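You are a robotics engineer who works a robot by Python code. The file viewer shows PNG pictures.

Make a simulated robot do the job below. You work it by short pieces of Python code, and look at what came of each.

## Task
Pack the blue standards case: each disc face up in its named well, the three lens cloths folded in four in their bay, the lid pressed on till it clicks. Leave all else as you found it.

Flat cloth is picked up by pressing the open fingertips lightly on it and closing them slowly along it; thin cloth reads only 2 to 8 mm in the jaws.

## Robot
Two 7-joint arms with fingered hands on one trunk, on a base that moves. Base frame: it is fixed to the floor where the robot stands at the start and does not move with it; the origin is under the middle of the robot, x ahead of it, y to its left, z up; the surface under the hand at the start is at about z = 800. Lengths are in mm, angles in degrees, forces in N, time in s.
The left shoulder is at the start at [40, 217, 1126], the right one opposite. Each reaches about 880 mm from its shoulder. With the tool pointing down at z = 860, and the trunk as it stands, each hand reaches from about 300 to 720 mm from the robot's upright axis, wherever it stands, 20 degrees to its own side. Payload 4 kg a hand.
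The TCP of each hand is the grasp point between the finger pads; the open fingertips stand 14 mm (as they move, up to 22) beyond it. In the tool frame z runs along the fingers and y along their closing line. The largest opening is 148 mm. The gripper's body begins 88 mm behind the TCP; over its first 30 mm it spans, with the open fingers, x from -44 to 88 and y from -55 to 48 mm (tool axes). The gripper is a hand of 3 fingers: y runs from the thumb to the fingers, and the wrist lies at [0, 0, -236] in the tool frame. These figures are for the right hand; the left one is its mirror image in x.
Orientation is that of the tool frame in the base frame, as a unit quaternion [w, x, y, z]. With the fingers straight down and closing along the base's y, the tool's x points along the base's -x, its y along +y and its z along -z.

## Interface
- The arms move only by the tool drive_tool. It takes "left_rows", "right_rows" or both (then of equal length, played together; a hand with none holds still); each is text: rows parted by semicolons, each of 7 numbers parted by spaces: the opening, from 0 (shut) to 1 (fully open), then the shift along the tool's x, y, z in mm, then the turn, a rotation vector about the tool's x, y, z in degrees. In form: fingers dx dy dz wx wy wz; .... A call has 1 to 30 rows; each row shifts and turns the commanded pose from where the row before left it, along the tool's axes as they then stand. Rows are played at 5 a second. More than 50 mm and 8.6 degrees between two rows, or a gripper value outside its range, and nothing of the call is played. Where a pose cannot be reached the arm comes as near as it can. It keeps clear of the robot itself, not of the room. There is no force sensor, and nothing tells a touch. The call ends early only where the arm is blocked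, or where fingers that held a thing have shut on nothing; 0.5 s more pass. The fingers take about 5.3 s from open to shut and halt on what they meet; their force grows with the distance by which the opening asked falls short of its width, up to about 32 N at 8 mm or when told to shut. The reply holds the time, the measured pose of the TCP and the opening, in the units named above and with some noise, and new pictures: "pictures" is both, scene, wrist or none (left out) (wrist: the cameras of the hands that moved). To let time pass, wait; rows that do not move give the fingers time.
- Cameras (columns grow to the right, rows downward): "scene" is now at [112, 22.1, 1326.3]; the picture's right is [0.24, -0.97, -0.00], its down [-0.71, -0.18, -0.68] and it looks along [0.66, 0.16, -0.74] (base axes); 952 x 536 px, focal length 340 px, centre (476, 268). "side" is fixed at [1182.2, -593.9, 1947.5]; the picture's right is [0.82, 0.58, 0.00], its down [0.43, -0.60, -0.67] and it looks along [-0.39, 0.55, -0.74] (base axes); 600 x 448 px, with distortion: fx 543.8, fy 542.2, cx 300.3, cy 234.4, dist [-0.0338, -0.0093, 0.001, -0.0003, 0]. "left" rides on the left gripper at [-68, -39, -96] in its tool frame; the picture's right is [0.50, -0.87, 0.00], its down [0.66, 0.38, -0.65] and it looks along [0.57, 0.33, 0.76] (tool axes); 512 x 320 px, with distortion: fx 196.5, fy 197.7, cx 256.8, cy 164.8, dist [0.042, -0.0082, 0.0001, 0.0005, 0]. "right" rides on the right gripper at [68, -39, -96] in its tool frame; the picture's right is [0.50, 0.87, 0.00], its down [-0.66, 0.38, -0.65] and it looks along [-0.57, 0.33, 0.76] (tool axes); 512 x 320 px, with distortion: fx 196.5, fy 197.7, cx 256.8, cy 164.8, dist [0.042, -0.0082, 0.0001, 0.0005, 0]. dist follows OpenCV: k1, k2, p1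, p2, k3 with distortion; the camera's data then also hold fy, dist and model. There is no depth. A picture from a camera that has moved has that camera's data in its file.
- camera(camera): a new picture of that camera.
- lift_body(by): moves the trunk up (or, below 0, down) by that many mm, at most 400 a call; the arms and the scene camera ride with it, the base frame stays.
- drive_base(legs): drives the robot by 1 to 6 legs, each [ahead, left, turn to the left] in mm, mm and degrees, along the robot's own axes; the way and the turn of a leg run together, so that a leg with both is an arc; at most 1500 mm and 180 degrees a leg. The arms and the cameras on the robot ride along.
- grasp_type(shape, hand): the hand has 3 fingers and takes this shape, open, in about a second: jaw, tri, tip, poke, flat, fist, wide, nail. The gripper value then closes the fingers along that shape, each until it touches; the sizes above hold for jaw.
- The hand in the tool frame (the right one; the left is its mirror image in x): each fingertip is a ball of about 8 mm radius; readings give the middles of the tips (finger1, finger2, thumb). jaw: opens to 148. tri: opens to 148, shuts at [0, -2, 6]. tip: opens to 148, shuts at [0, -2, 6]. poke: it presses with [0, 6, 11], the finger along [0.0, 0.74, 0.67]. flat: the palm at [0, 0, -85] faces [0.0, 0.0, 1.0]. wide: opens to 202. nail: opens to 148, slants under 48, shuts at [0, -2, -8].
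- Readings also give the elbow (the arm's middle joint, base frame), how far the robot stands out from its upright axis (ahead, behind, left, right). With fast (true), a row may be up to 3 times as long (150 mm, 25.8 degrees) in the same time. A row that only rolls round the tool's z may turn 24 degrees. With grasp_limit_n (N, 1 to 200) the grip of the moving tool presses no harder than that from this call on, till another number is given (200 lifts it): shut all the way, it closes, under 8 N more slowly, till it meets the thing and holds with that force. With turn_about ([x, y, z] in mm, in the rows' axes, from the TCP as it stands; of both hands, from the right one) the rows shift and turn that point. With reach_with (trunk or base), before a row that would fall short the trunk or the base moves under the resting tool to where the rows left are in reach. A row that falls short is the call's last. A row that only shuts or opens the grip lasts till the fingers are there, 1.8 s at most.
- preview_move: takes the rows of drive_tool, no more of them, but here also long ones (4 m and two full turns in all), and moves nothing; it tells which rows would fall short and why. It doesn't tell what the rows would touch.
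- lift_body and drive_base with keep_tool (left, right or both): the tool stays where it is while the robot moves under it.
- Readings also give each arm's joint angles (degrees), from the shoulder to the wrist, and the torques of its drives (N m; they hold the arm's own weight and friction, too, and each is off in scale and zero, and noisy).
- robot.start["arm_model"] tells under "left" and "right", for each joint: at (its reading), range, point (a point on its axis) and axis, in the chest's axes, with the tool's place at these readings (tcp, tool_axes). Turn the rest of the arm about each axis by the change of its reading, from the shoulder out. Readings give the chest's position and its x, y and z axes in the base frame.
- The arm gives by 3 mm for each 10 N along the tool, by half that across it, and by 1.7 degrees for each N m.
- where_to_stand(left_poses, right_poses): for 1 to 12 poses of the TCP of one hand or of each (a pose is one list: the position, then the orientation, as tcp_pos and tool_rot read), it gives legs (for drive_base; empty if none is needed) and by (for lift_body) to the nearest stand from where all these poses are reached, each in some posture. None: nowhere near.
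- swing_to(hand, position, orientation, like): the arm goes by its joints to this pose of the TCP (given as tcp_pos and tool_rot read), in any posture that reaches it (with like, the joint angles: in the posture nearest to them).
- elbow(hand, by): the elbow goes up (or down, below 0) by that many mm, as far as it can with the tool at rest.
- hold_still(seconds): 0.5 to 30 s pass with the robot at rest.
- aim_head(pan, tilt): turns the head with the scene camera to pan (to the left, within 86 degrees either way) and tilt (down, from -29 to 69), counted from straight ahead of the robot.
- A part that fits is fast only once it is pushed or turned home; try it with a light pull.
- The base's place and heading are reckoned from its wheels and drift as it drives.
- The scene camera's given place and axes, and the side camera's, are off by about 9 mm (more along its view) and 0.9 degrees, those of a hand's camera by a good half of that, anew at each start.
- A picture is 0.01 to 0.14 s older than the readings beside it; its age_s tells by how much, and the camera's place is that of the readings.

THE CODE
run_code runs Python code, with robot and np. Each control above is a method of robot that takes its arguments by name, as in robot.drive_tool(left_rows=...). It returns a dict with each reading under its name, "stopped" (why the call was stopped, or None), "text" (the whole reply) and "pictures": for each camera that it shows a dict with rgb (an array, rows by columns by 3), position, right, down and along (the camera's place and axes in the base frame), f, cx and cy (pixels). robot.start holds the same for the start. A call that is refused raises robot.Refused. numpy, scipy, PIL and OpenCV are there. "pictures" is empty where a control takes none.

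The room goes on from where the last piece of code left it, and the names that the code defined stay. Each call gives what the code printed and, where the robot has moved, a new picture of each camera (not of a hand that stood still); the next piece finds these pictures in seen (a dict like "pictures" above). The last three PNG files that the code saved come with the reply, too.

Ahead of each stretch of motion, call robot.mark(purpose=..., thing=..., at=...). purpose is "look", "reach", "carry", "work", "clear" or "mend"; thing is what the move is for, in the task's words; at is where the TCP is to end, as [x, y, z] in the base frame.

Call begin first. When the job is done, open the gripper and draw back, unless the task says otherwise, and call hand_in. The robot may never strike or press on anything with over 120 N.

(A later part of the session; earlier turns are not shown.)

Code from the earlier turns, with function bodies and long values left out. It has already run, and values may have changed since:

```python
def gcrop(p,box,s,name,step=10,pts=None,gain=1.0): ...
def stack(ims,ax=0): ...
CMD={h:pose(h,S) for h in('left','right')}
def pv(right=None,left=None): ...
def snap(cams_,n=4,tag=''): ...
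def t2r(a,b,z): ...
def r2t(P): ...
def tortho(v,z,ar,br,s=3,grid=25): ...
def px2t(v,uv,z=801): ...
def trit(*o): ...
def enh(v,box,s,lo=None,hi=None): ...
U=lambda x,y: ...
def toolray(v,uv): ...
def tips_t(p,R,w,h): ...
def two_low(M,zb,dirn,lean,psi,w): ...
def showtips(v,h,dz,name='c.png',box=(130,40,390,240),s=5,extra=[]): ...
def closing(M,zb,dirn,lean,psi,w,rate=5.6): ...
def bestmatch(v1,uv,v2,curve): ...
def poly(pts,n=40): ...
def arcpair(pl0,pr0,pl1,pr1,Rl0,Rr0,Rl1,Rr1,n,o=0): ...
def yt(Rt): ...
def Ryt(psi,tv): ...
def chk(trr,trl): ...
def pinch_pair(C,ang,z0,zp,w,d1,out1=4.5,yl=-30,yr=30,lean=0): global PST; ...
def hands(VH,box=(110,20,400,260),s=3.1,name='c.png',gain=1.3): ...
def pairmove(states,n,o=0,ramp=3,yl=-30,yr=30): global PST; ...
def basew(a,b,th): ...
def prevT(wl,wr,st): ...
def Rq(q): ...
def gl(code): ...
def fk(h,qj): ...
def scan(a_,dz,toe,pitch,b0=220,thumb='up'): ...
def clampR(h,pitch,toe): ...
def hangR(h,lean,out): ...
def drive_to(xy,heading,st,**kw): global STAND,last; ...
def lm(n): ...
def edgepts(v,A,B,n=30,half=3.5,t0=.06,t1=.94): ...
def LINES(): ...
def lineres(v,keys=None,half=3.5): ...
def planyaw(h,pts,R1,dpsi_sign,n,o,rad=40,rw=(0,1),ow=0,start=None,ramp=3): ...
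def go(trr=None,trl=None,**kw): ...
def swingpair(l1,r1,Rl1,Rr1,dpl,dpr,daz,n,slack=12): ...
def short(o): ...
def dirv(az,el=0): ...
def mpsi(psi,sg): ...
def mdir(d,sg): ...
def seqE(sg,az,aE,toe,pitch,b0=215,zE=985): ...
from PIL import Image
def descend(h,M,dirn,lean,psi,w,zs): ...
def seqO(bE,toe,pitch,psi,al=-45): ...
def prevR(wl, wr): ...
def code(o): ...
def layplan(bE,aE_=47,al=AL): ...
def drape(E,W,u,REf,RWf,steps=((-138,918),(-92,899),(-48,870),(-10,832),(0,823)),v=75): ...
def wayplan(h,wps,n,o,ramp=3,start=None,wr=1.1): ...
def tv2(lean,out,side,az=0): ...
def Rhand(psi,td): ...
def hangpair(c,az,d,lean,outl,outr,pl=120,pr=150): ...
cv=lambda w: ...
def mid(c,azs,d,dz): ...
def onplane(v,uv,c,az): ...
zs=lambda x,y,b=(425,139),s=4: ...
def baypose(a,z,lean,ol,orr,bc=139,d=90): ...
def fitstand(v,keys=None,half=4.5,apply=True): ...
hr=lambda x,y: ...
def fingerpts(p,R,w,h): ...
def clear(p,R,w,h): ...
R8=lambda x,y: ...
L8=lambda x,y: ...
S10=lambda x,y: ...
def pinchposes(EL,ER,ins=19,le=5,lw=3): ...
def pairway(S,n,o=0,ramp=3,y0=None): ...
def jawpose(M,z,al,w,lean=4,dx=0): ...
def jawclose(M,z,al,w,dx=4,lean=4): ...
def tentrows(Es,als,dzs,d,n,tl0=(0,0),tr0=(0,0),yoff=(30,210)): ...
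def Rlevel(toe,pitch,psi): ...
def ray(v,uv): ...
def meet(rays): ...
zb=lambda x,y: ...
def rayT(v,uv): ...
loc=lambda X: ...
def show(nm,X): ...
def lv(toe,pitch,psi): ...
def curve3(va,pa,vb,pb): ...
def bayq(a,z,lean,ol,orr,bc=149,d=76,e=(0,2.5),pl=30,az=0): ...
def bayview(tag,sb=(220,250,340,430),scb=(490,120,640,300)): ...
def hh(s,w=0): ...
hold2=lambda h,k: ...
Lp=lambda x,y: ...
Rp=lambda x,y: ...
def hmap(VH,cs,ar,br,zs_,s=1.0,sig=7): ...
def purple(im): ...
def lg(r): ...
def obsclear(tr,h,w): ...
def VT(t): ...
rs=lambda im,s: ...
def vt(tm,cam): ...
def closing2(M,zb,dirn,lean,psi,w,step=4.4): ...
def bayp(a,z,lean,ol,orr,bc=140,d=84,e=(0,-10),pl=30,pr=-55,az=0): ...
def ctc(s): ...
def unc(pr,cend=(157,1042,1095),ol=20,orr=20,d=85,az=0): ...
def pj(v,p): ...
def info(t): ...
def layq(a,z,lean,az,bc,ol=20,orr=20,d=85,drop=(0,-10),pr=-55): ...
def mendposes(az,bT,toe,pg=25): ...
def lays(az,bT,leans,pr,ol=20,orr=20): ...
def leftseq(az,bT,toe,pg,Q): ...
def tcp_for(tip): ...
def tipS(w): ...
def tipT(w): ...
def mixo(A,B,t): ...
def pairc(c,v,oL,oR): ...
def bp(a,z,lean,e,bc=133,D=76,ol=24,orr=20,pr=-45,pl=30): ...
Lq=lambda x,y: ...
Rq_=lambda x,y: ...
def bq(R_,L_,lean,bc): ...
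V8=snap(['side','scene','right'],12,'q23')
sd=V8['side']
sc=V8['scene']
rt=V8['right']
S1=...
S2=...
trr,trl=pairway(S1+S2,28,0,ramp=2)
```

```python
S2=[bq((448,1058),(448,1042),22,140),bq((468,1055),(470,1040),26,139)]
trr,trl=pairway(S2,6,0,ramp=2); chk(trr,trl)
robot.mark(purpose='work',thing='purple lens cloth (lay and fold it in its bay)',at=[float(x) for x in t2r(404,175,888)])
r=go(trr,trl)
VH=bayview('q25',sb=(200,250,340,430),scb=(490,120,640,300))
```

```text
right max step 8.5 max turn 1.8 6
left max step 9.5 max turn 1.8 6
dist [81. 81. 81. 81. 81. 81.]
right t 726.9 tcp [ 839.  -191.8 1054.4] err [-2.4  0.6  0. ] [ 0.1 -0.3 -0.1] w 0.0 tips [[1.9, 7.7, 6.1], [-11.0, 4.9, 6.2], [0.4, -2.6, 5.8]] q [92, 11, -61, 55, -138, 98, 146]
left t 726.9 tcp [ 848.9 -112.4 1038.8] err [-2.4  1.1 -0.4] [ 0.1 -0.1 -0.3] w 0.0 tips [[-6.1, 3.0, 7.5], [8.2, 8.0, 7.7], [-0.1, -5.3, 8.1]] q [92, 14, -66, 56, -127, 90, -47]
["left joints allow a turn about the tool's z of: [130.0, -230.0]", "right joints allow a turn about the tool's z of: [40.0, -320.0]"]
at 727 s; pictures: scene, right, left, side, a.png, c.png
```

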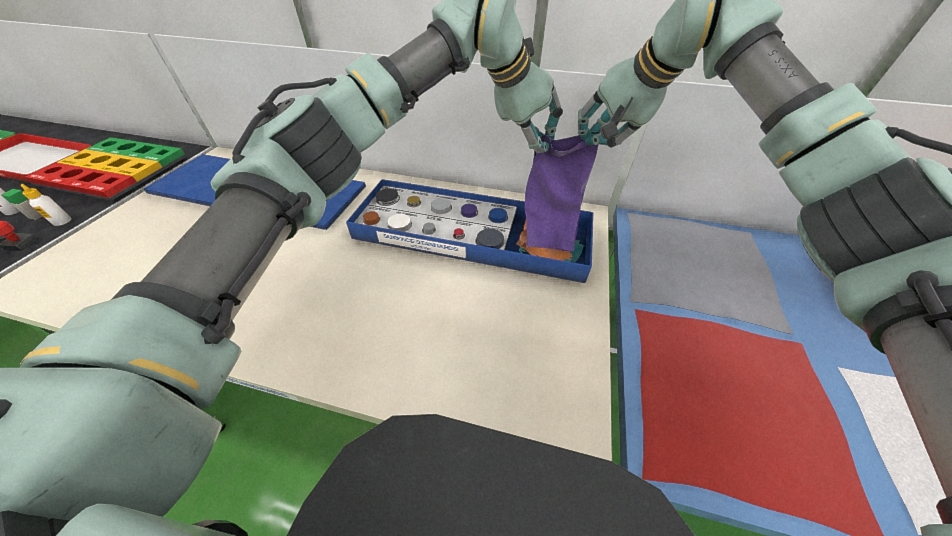

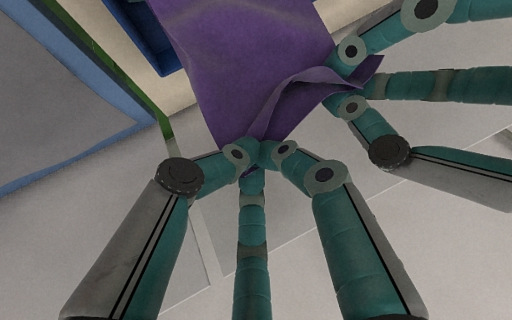

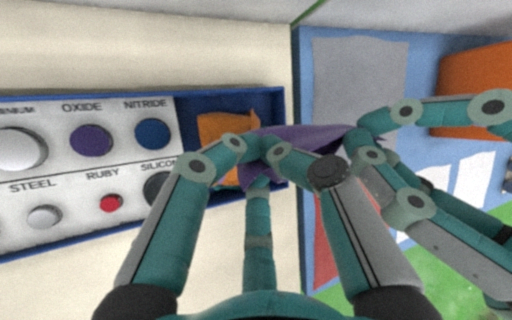

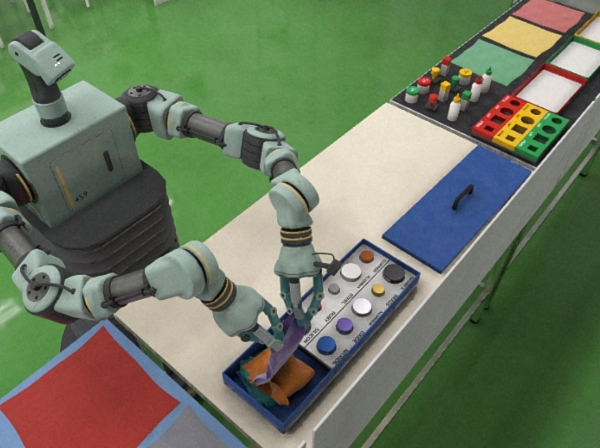

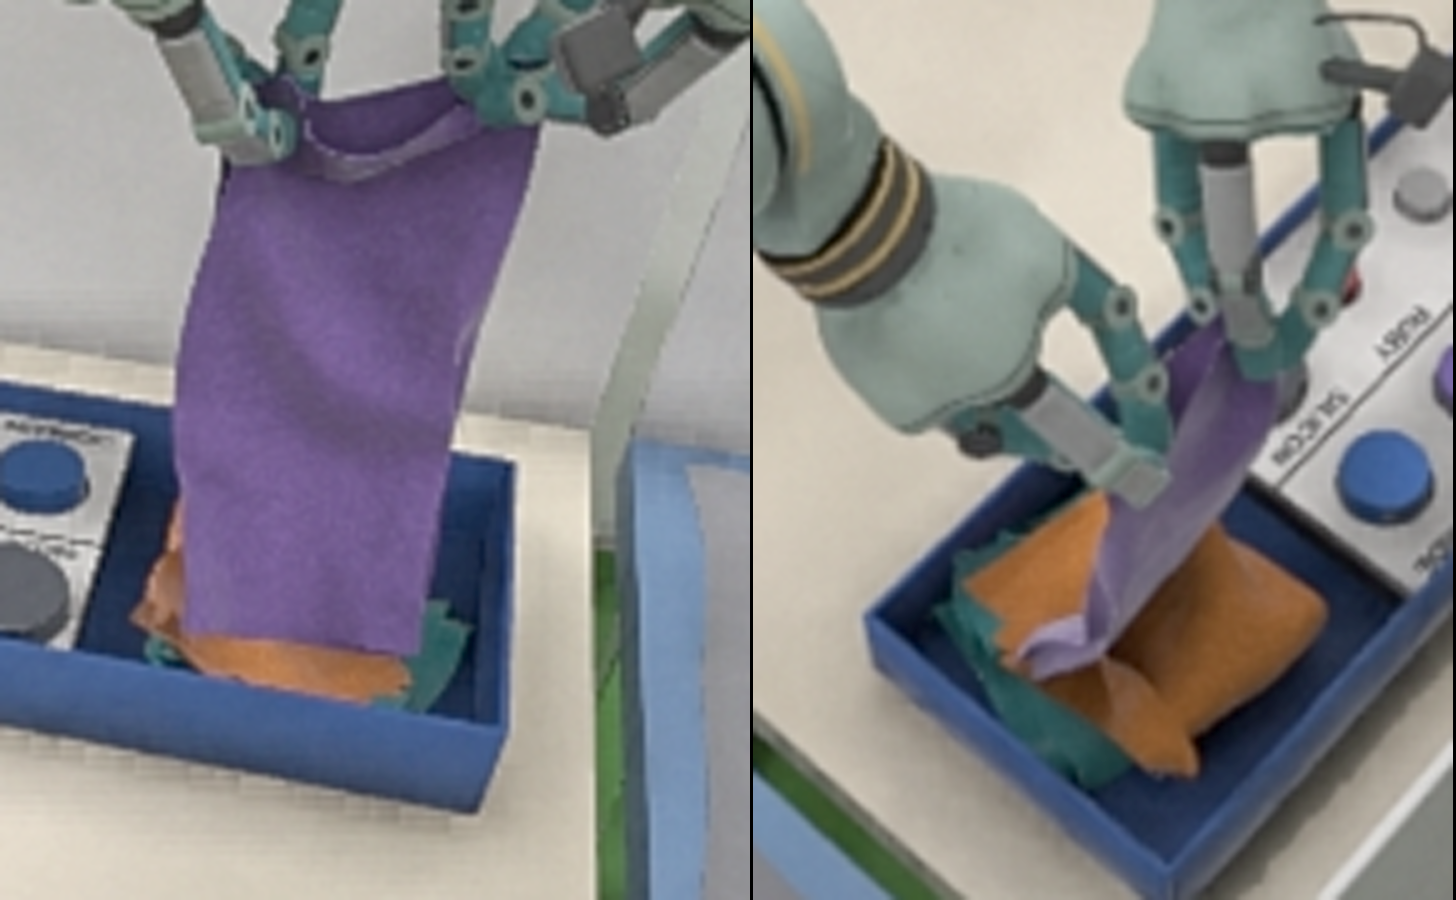

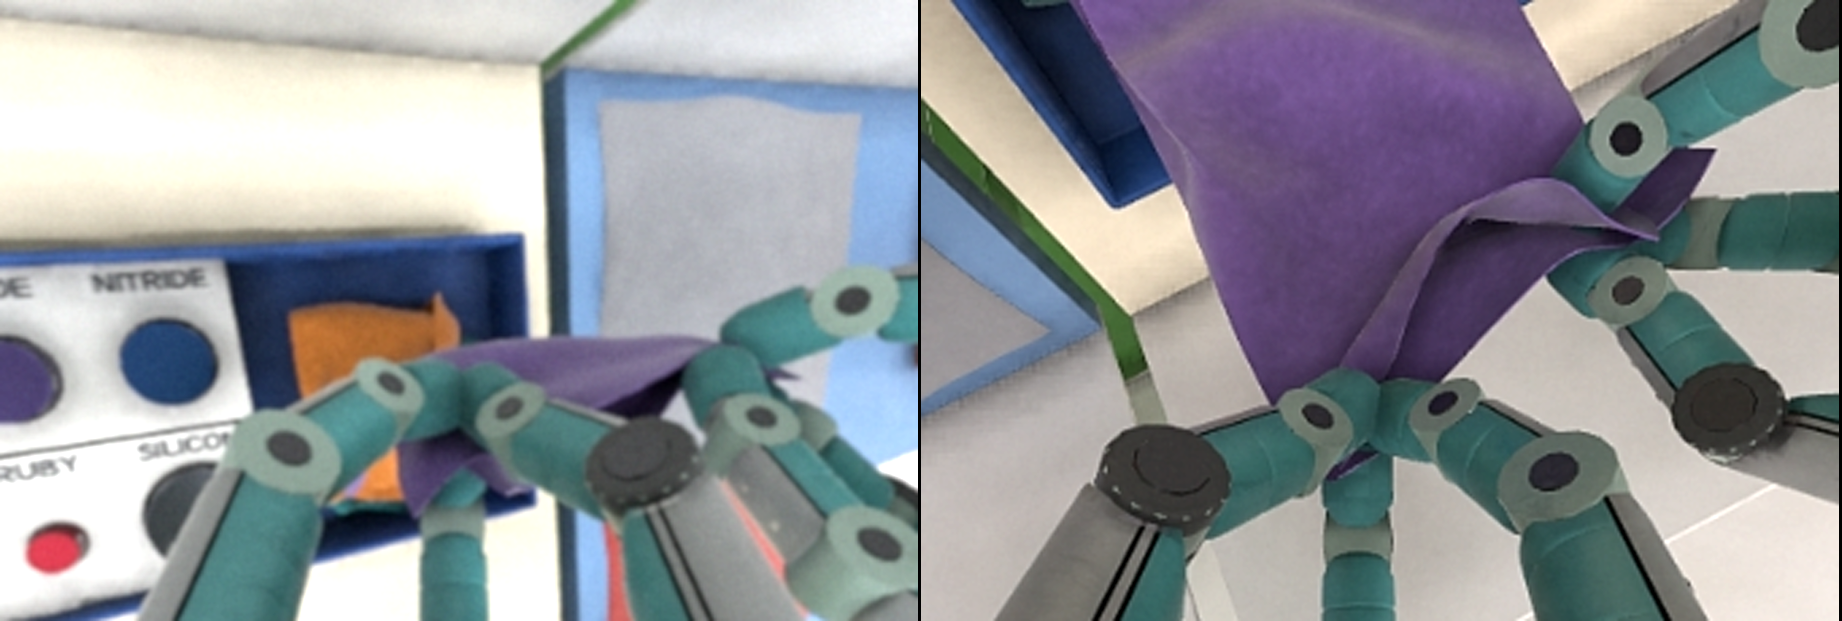

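```python
V8=snap(['side','scene','left'],12,'q26'); sd=V8['side']; sc=V8['scene']; lf=V8['left']
gcrop(sd,(232,335,304,405),12,'a.png',step=5,gain=1.5)
gcrop(sc,(510,200,595,275),11,'b.png',step=5,gain=1.5)
gcrop(lf,(195,100,290,205),8,'c.png',step=5,gain=1.5)
print(trit((sd,(253,381)),(sc,(573.5,250.7))))
for z in(830,840,850,860): print(z,px2t(sc,(527,246.6),z),px2t(sc,(550,248.5),z),px2t(lf,(214,184),z))
```

```text
(array([407.4,  83.3, 832.5]), np.float64(1.2))
830 [[396.1 176.9]] [[402.8 129. ]] [[381.2 182.9]]
840 [[385.2 176.4]] [[391.7 129.4]] [[384.7 184.4]]
850 [[374.2 175.9]] [[380.6 129.9]] [[388.2 185.8]]
860 [[363.2 175.5]] [[369.5 130.4]] [[391.7 187.2]]
at 727 s; pictures: a.png, b.png, c.png
```

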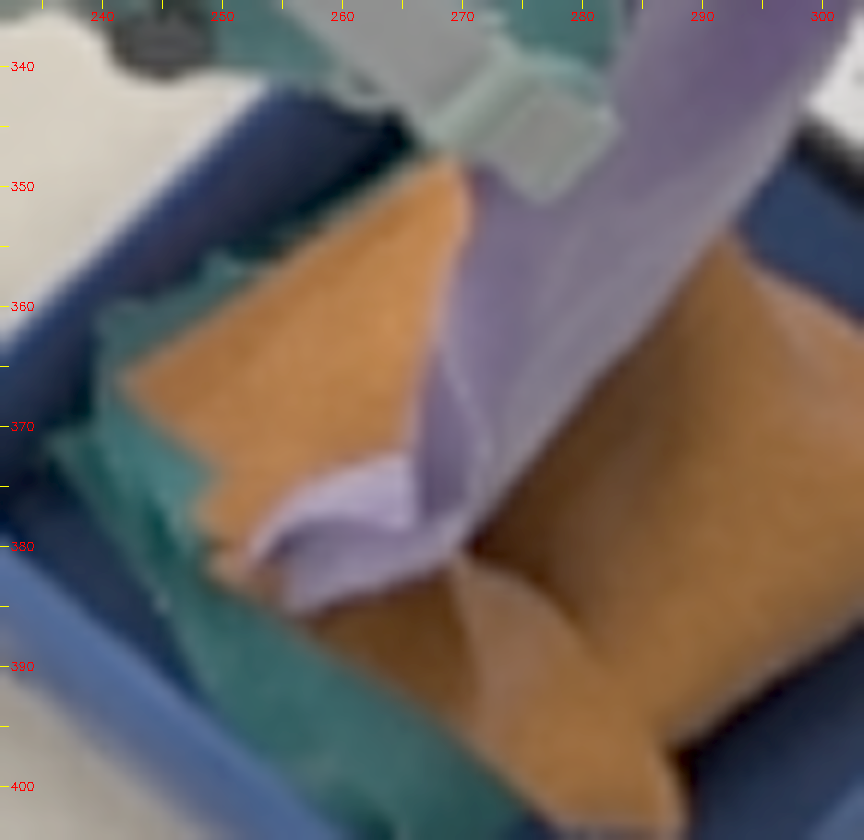

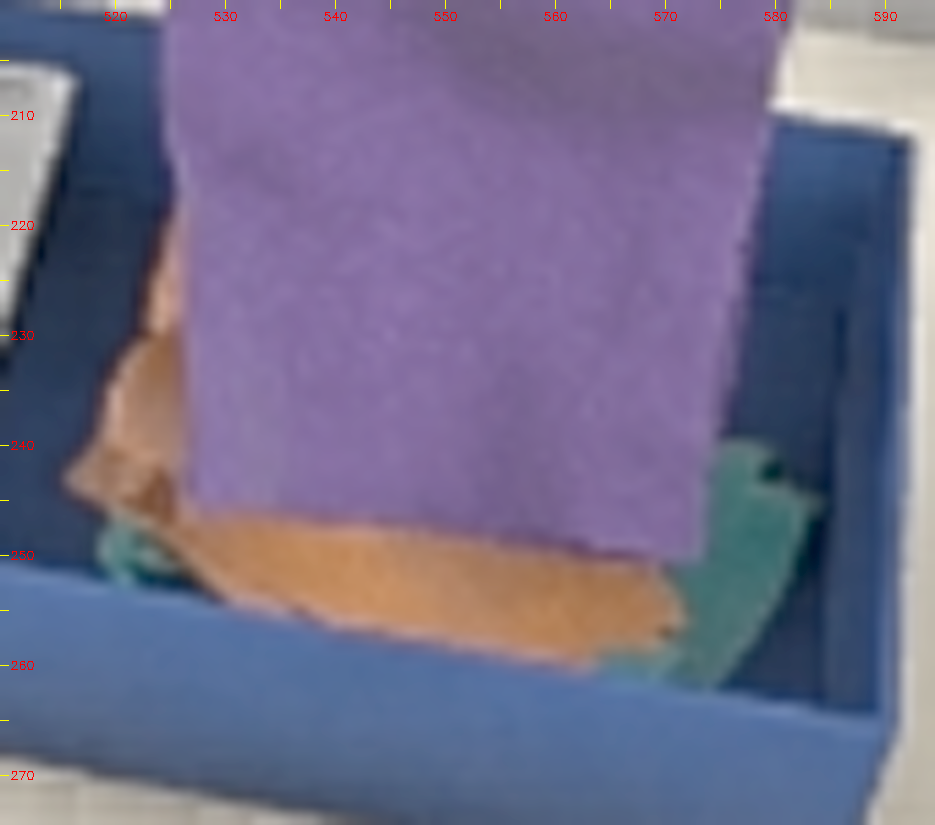

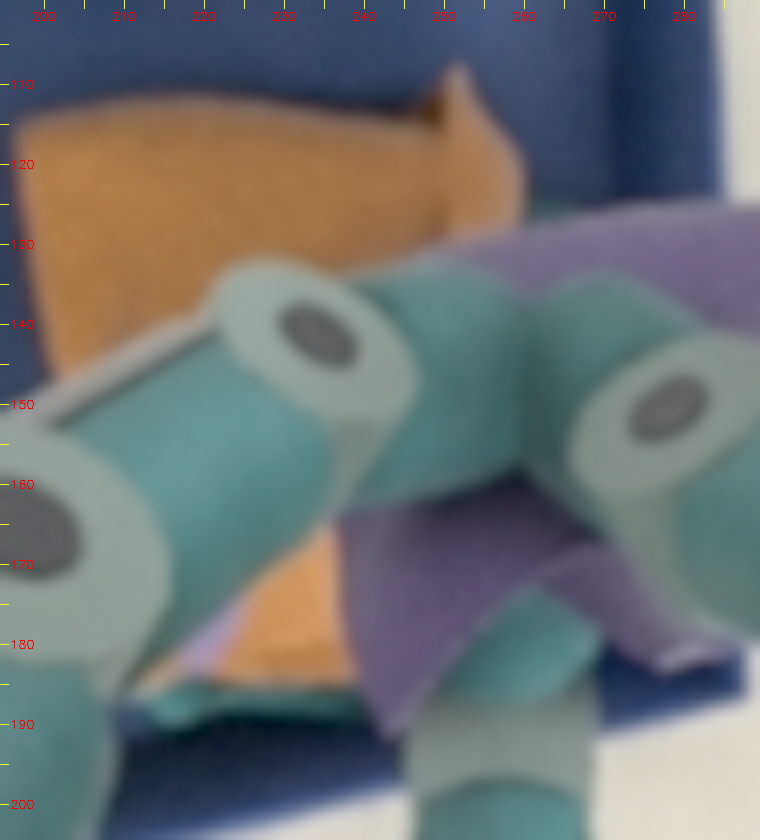

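```python
SB=[bq((480,1030),(478,1014),28,138),bq((496,998),(490,982),30,135),bq((499,977),(490,962),31,133),bq((486,955),(486,943),31,131),bq((456,930),(466,924),31,130),bq((417,903),(436,904),29,129),bq((381,883),(403,886),24,128)]
print([hh(s) for s in SB],hh(SB[-1],24)); print([(clear(s[0][0],Rhand(*s[0][1:]),24,'left'),clear(s[1][0],Rhand(*s[1][1:]),24,'right')) for s in SB[1:]])
trr,trl=pairway(SB,20,0,ramp=2); chk(trr,trl)
r=go(trr,trl)
VH=bayview('q27',sb=(200,270,340,440),scb=(490,150,640,310))
```

```text
[27.6, 25.3, 24.1, 29.1, 35.3, 40.0, 41.6] 34.4
[(('panel', 41.9), ('panel', 49.3)), (('panel', 44.1), ('panel', 46.8)), (('panel', 48.1), ('panel', 59.8)), (('panel', 68.1), ('right', 58.5)), (('near', 53.0), ('right', 34.2)), (('near', 23.6), ('near', 12.3))]
right max step 13.7 max turn 1.6 20
left max step 12.7 max turn 1.6 20
dist [81. 81. 81. 81. 81. 81. 81. 81. 81. 81. 81. 81. 81. 81. 81. 81. 81. 81. 81. 81.]
right t 732.3 tcp [ 752.2 -193.4  883. ] err [-1.9  0.5  0.5] [-0.1  0.1  0. ] w 0.0 tips [[1.6, 7.8, 6.0], [-11.0, 4.9, 6.2], [0.4, -2.6, 5.8]] q [69, 23, -61, 88, -148, 94, 163]
left t 732.3 tcp [ 781.6 -117.3  884.9] err [-2.   1.4 -0.4] [-0.1  0.1  0.1] w 0.0 tips [[-6.1, 3.0, 7.5], [8.2, 8.0, 7.7], [-0.1, -5.3, 8.1]] q [74, 22, -68, 81, -137, 82, -29]
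["left joints allow a turn about the tool's z of: [160.0, -220.0]", "right joints allow a turn about the tool's z of: [20.0, -360.0]"]
at 732 s; pictures: scene, right, left, side, a.png, c.png
```

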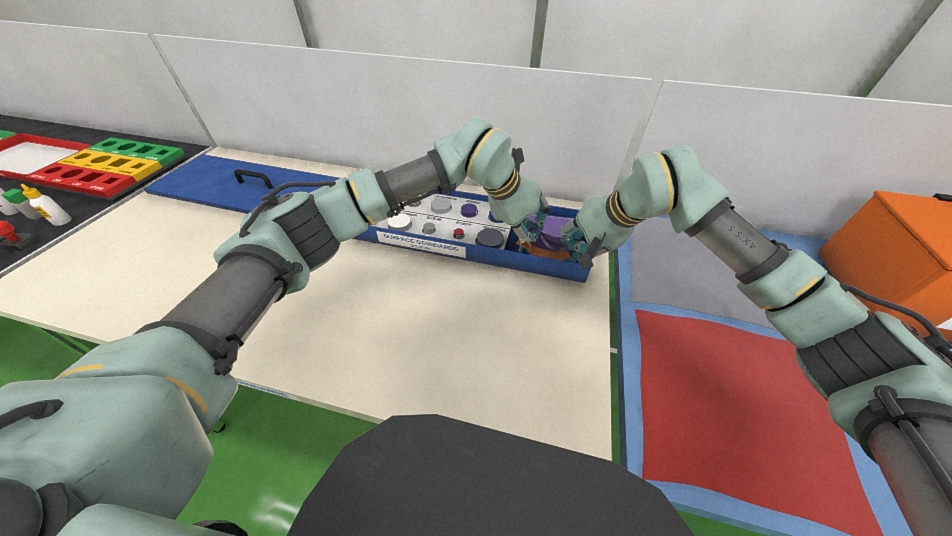

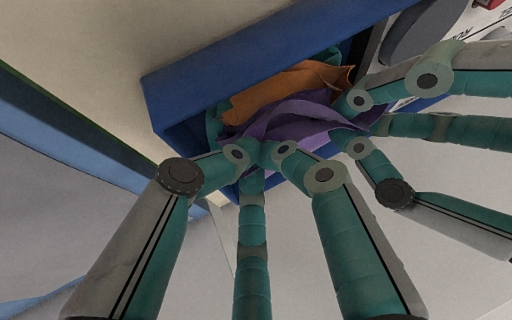

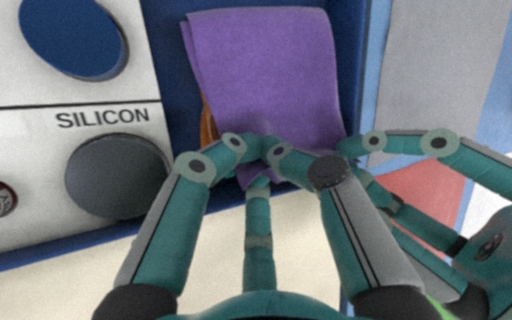

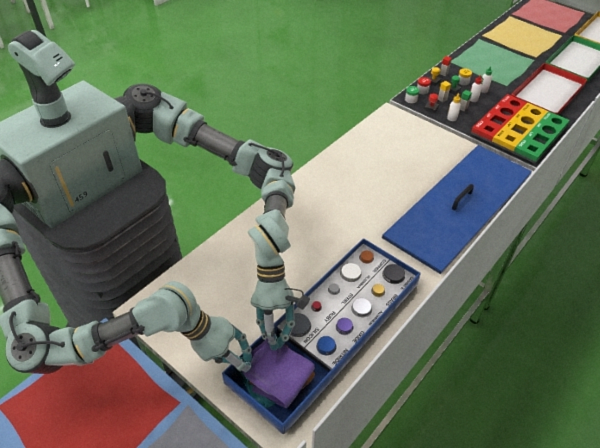

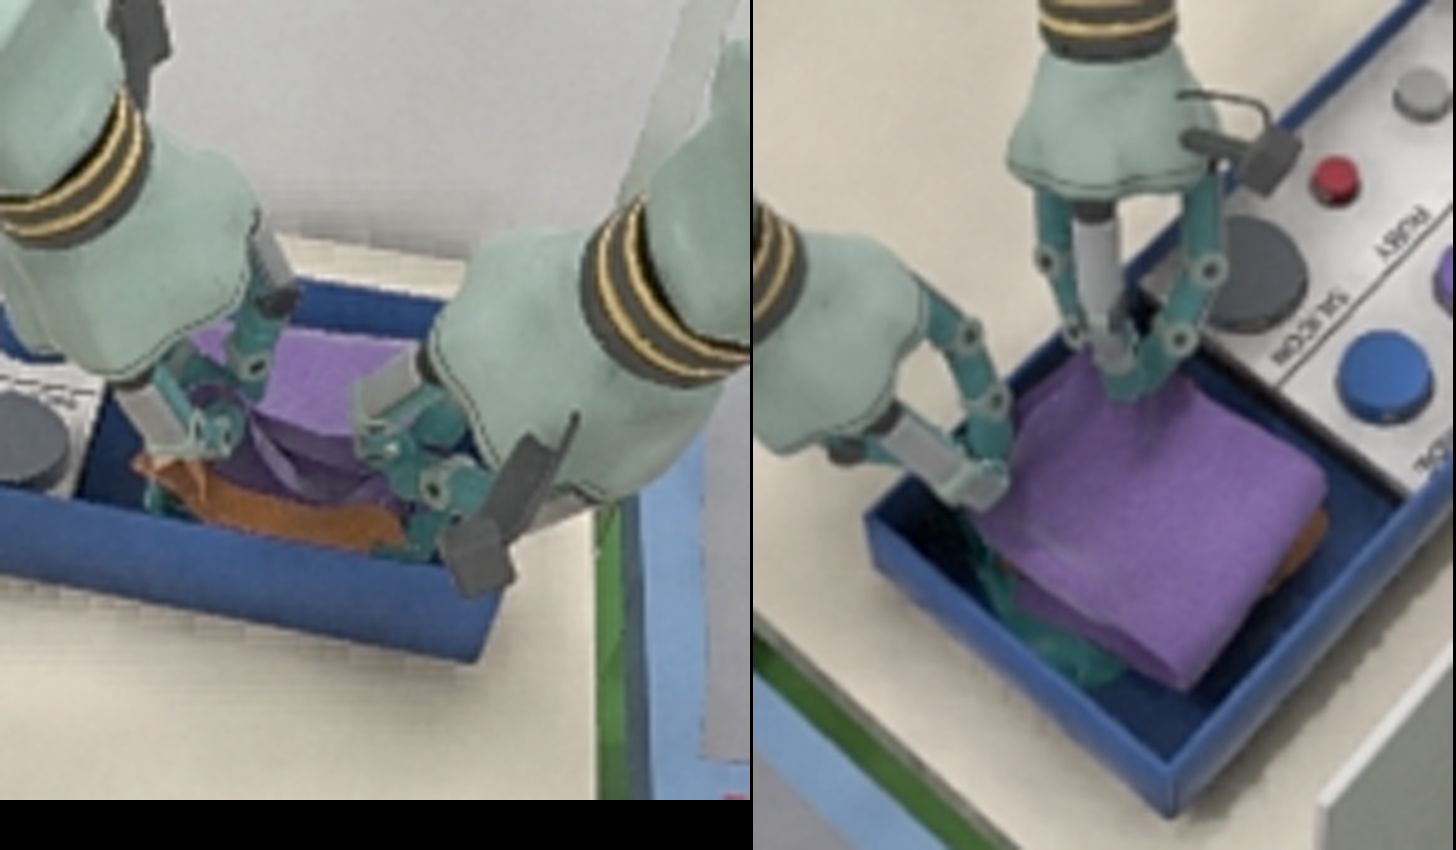

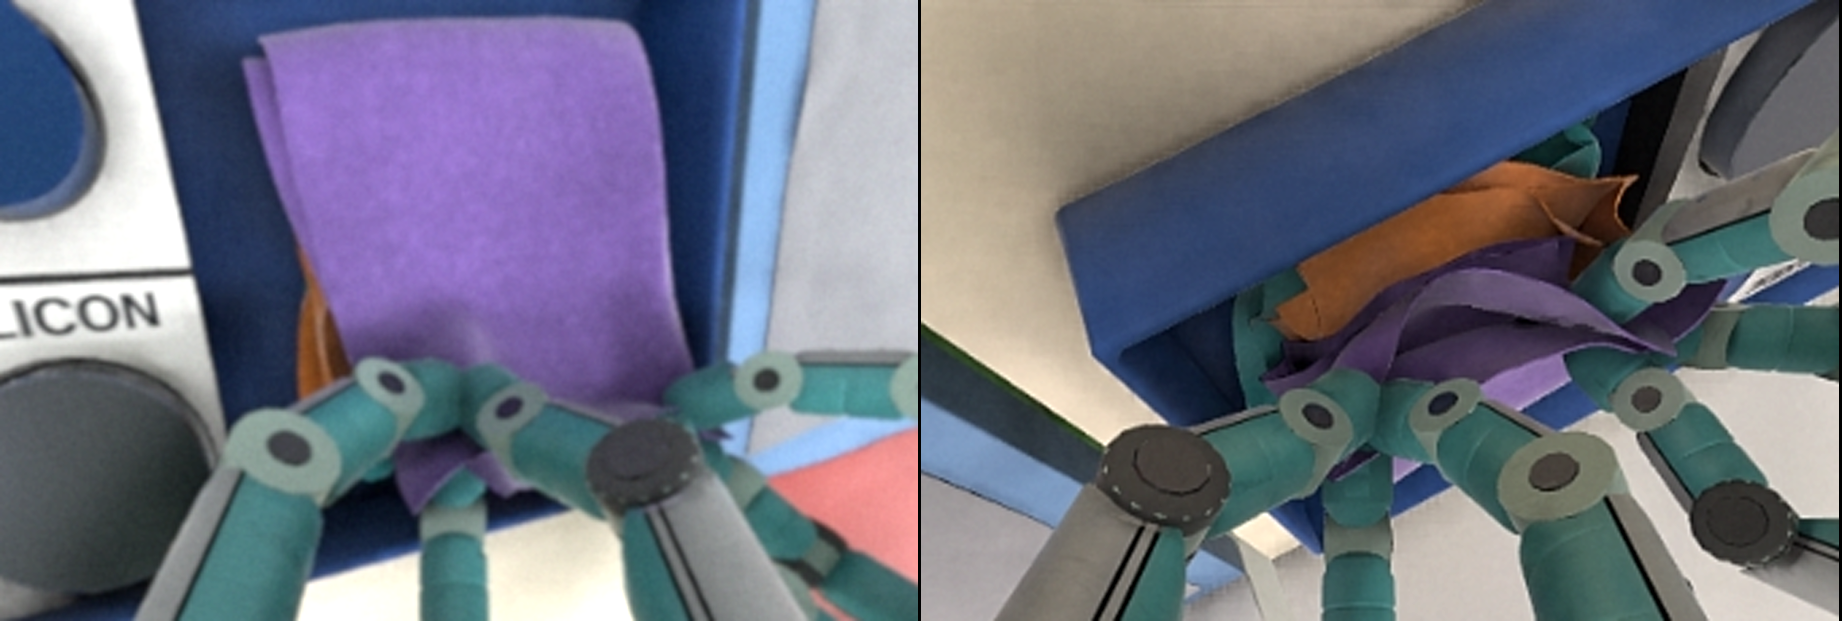

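```python
sc,sd,lf,rt=[VH[c] for c in('scene','side','left','right')]
Sd=lambda x,y:(200+(x-753)/5,270+y/5); Sc=lambda x,y:(490+x/5,150+y/5)
print('back left',trit((sd,Sd(1325,487)),(lf,Lq(262,40))))
print('back right',trit((sd,Sd(1185,686)),(lf,Lq(632,22))))
print('hem corner',trit((rt,Rq_(1572,238)),(sc,Sc(205,462))))
print('top corner',trit((rt,Rq_(1724,283)),(lf,Lq(415,513))))
Image.fromarray(stack([tortho(sd,858,(335,545),(30,245),3.2),tortho(lf,858,(335,545),(30,245),3.2)],1)).save('b.png')
```

```text
back left (array([490.9, 195.8, 840.6]), np.float64(1.6))
back right (array([504.2,  84.8, 841.1]), np.float64(3.3))
hem corner (array([388.7, 169.6, 851.1]), np.float64(1.3))
top corner (array([381.4, 183.4, 889.1]), np.float64(0.8))
at 732 s; pictures: b.png
```

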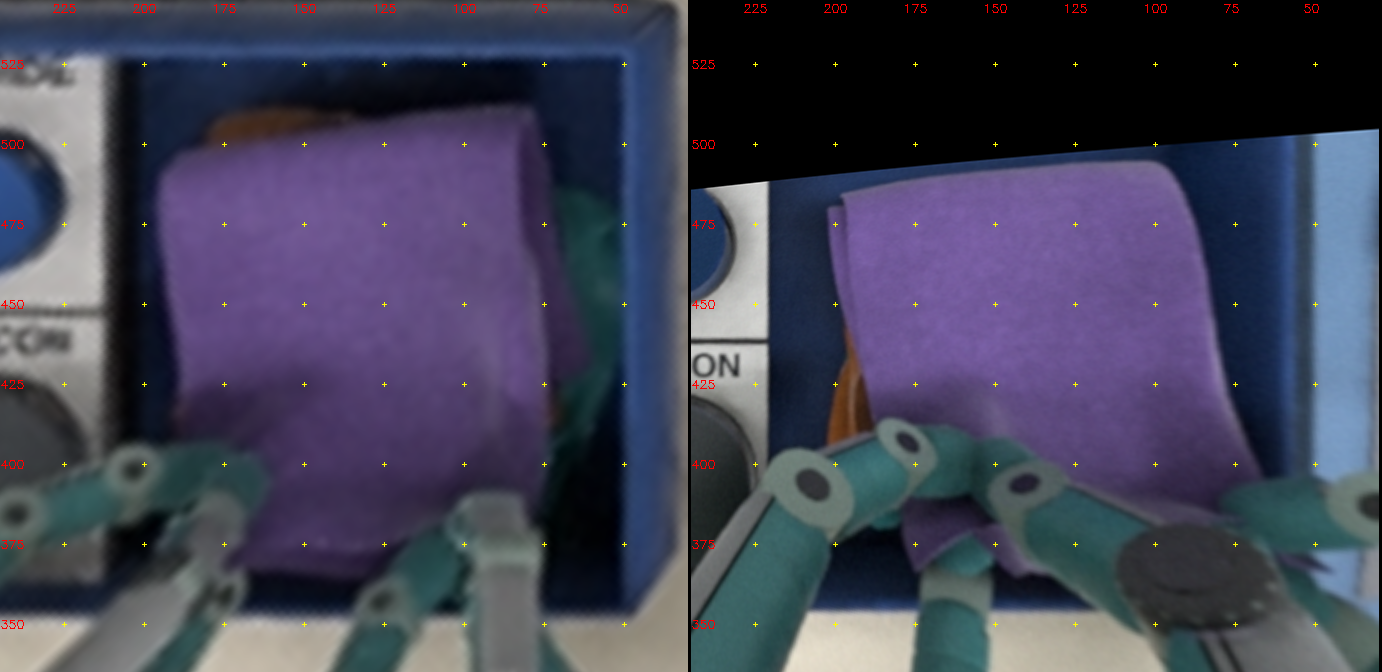

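```python
w=24/148
L_,R_=SB[-1]
def off(s,d): return (s[0]+np.array(d,float),)+s[1:]
S=[(off(L_,(-4,4,2)),off(R_,(-2,-4,3))),(off(L_,(-17,10,20)),off(R_,(-13,-10,22))),(off(L_,(-42,22,60)),off(R_,(-38,-22,62))),(off(L_,(-75,40,112)),off(R_,(-70,-40,114)))]
trr,trl=pairway(S,11,w,ramp=3)
trr=[(w,)+CMD['right']]*3+trr; trl=[(w,)+CMD['left']]*3+trl; chk(trr,trl)
robot.mark(purpose='clear',thing='purple lens cloth',at=[float(x) for x in trl[-1][1]])
r=go(trr,trl)
VH=snap(['scene','side','left','right'],8,'q28')
Image.fromarray(stack([tortho(VH[c],855,(335,545),(30,245),2.8) for c in('scene','side','left')],1)).save('b.png')
Image.fromarray(stack([enh(VH['scene'],(495,190,605,290),7),enh(VH['side'],(215,325,330,435),6.4)],1)).save('a.png')
```

```text
right max step 16.9 max turn 0.0 14
left max step 16.8 max turn 0.0 14
dist [ 81.  81.  81.  87.  93.  99. 107. 116. 124. 133. 142. 150. 156. 159.]
right t 736.3 tcp [ 679.5 -226.9  997.5] err [-1. -0.  1.] [-0.1  0.1  0. ] w 24.9 tips [[16.9, 9.6, 5.2], [-17.8, 10.4, 6.3], [-0.1, -20.0, 6.2]] q [79, 32, -58, 106, -143, 109, 167]
left t 736.3 tcp [710.8 -70.1 997.3] err [-2.1  1.4 -0. ] [0.  0.1 0.1] w 24.1 tips [[-17.3, 10.1, 6.1], [17.1, 10.3, 6.2], [-0.1, -20.1, 5.4]] q [84, 33, -66, 102, -133, 95, -22]
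["left joints allow a turn about the tool's z of: [160.0, -220.0]", "right joints allow a turn about the tool's z of: [20.0, -360.0]"]
at 736 s; pictures: scene, right, left, side, b.png, a.png
```

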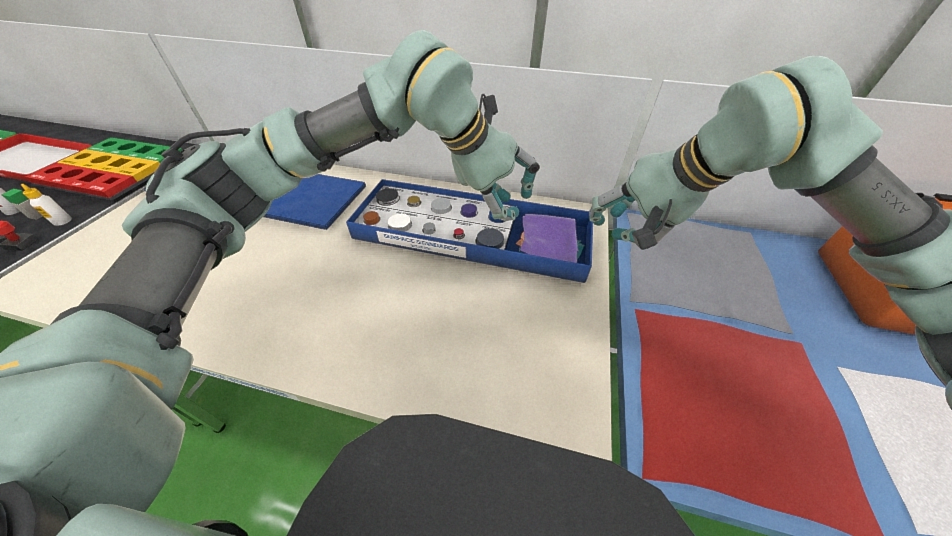

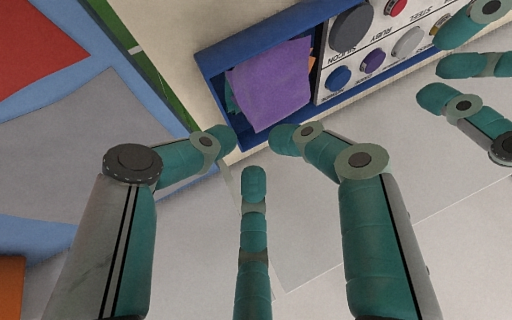

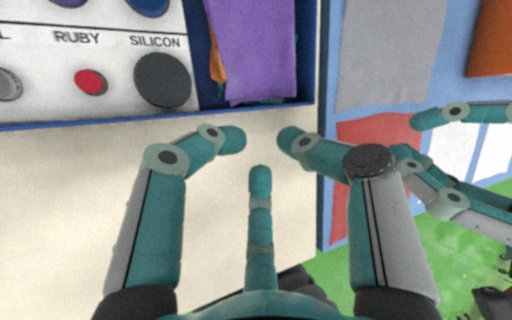

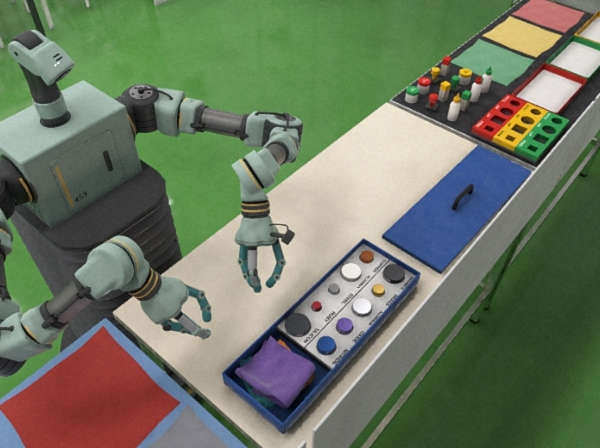

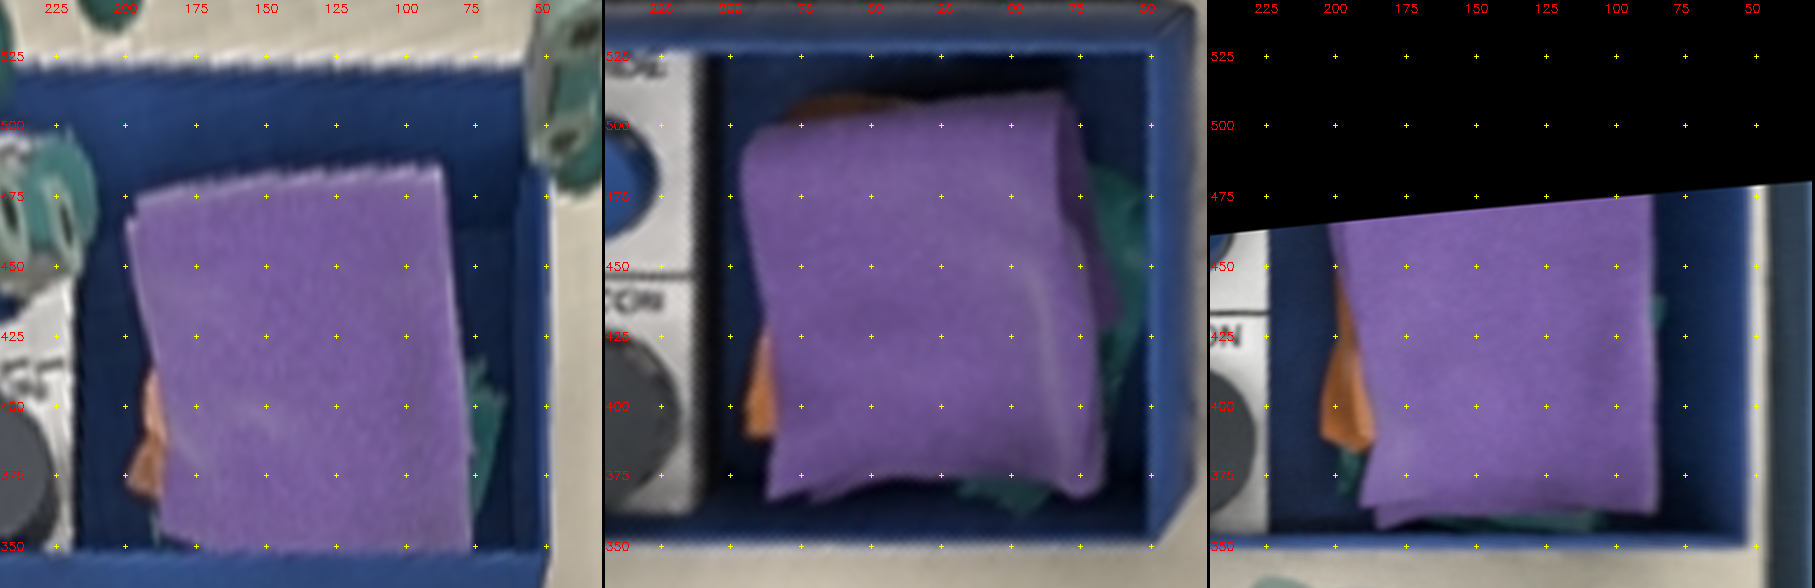

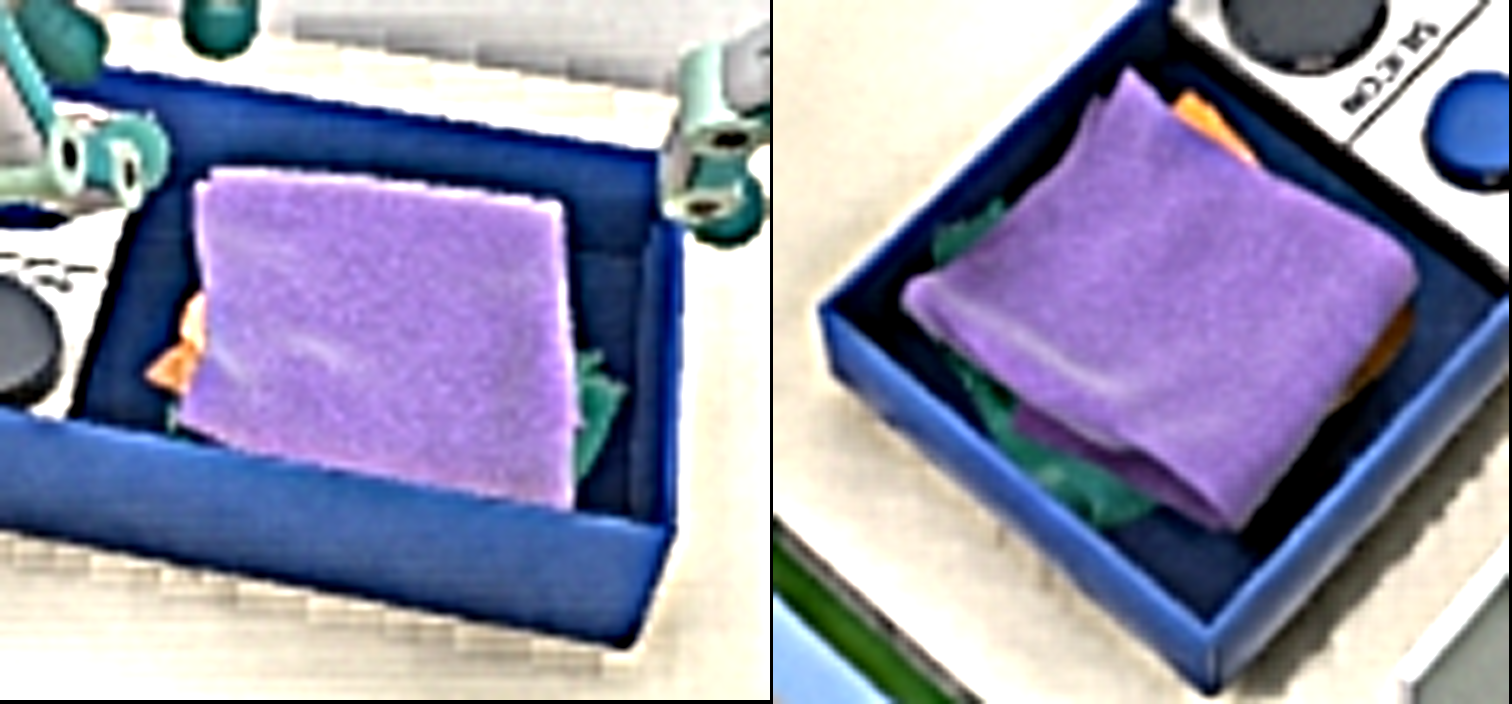

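```python
sc,sd,lf,rt=[VH[c] for c in('scene','side','left','right')]
Image.fromarray(stack([enh(lf,(190,0,330,125),6),enh(rt,(205,20,335,145),6)],1)).save('a.png')
for cs in(('scene','left'),('left','right'),('side','right')):
    Z,best=hmap(VH,cs,(350,520),(60,220),np.arange(815,890,2.),sig=9)
    print(cs); print(np.where(best>.45,Z,0)[15::20,15::20].astype(int))
```

```text
('scene', 'left')
[[  0   0   0   0   0   0   0   0]
 [  0 865 867 867 867 867   0   0]
 [  0 867 869 869 867 867 849 847]
 [835 835 869 869 869 845 845 847]
 [833 847 847   0 829 841 839 835]
 [833 851   0   0 827 829 837 827]
 [837   0   0 841   0 839 837 835]
 [849 847   0 841 843   0 839 839]]
('left', 'right')
[[  0   0   0   0   0   0   0   0]
 [  0   0 865 867 865 865   0   0]
 [883   0 865 867 867 865 849 847]
 [845 843 865 867 867 845 843 845]
 [873 847 847 845   0 843 839   0]
 [  0   0   0   0 827 843 839 839]
 [  0   0   0   0   0   0 887 885]
 [  0 849 849 849   0   0 883 883]]
('side', 'right')
[[841 843 843 841 841 841 839 839]
 [841 843 843 843 841 841 849 827]
 [841 833   0   0   0 849 851 847]
 [841 845 853   0 887 851 841 843]
 [843 845 845   0   0   0 841 839]
 [845 849   0   0 827 829 839 843]
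 [843 855 871 841   0   0 843 833]
 [843 847 845   0   0   0 843 843]]
at 736 s; pictures: a.png
```

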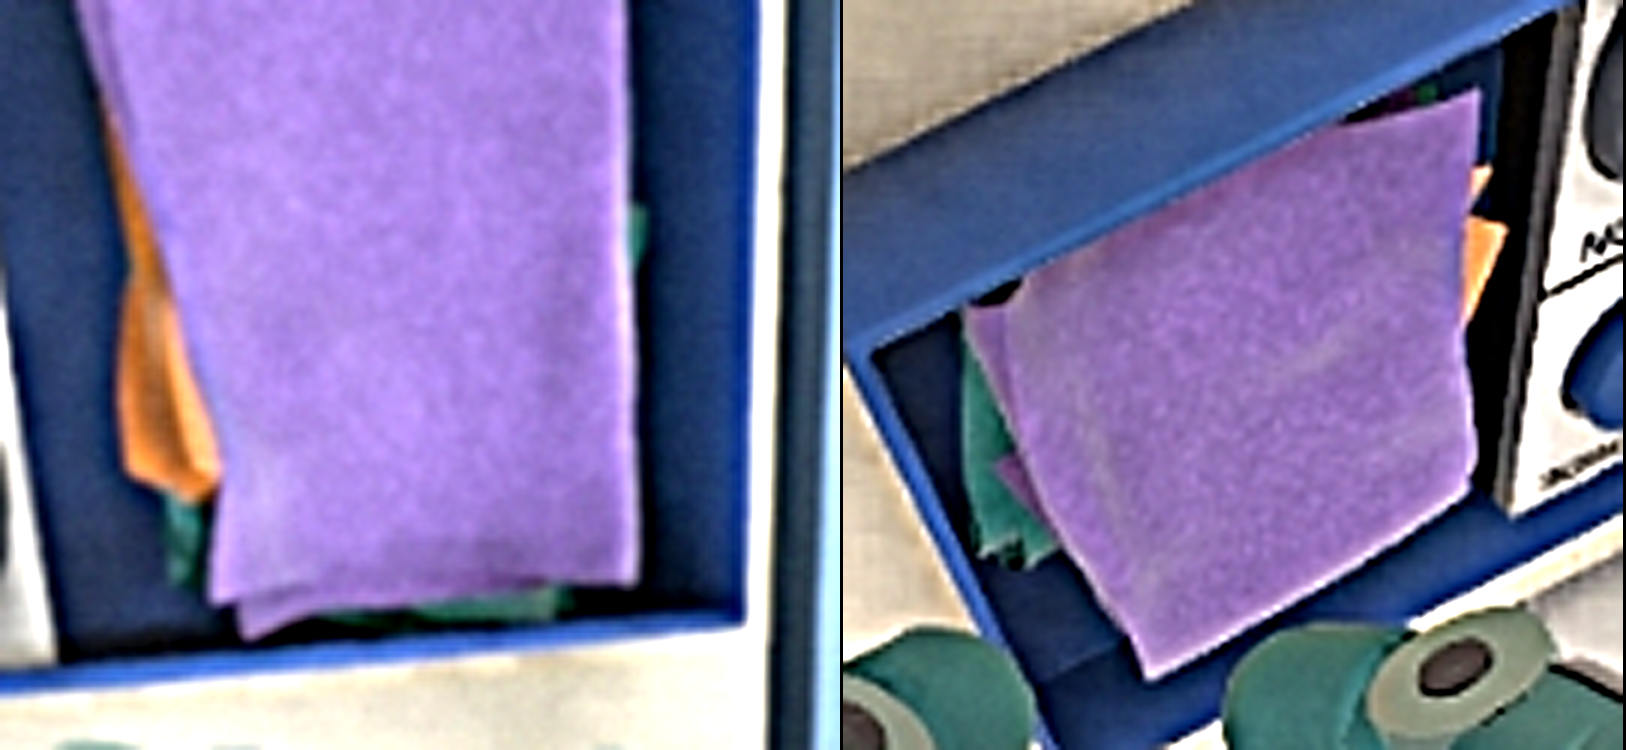

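```python
Lq=lambda x,y:(190+x/6-.4,y/6-.4); Rq_=lambda x,y:(205+(x-843)/6-.4,20+y/6-.4); Sd=lambda x,y:(215+(x-773)/6.4-.4,325+y/6.4-.4); Sc=lambda x,y:(495+x/7-.4,190+y/7-.4)
print('T far',trit((lf,Lq(210,603)),(rt,Rq_(1480,88)),(sc,Sc(180,422))))
print('T near',trit((lf,Lq(244,640)),(sd,Sd(1095,95))))
print('W',trit((lf,Lq(636,582)),(sd,Sd(905,295))))
print('back right',trit((rt,Rq_(1148,680)),(sc,Sc(560,203))),'back left',trit((rt,Rq_(1468,488)),(sc,Sc(212,170))))
print('left edge'); curve3(sc,[Sc(205,300),Sc(200,230),Sc(200,360)],rt,[Rq_(1480,88),Rq_(1472,200),Rq_(1460,300),Rq_(1468,400),Rq_(1475,460)])
print('right edge'); curve3(sc,[Sc(570,290),Sc(575,380),Sc(576,450)],rt,[Rq_(965,310),Rq_(1005,400),Rq_(1040,500),Rq_(1100,590),Rq_(1148,680)])
print('rim in left cam',px2t(lf,Lq(244,655),849),px2t(lf,Lq(636,622),849))
```

```text
T far (array([364.6, 188.7, 846.6]), np.float64(0.6))
T near (array([356.4, 179.4, 833.9]), np.float64(0.1))
W (array([363. ,  75.9, 839.2]), np.float64(0.4))
back right (array([496.3,  86.4, 846.8]), np.float64(0.0)) back left (array([486.3, 197. , 845.2]), np.float64(0.1))
left edge
(523.8857142857144, 232.45714285714286) [307.6  72.1] [420.  189.1 846.5] 0.0
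(523.1714285714286, 222.45714285714286) [309.   87.9] [456.8 196.1 843.5] 0.1
(523.1714285714286, 241.02857142857144) [309.3  54.3] [387.2 185.9 851.4] 0.1
right edge
(576.0285714285715, 231.02857142857144) [248.3 119.5] [451.5  81.3 848.7] 0.1
(576.7428571428571, 243.88571428571427) [238.  103.8] [422.6  75.9 837.7] 0.0
(576.8857142857144, 253.88571428571427) [232.   87.4] [386.   75.  843.2] 0.1
rim in left cam [[353.2 183.9]] [[352.9  82.2]]
at 736 s; pictures: none, as the robot has not moved
```

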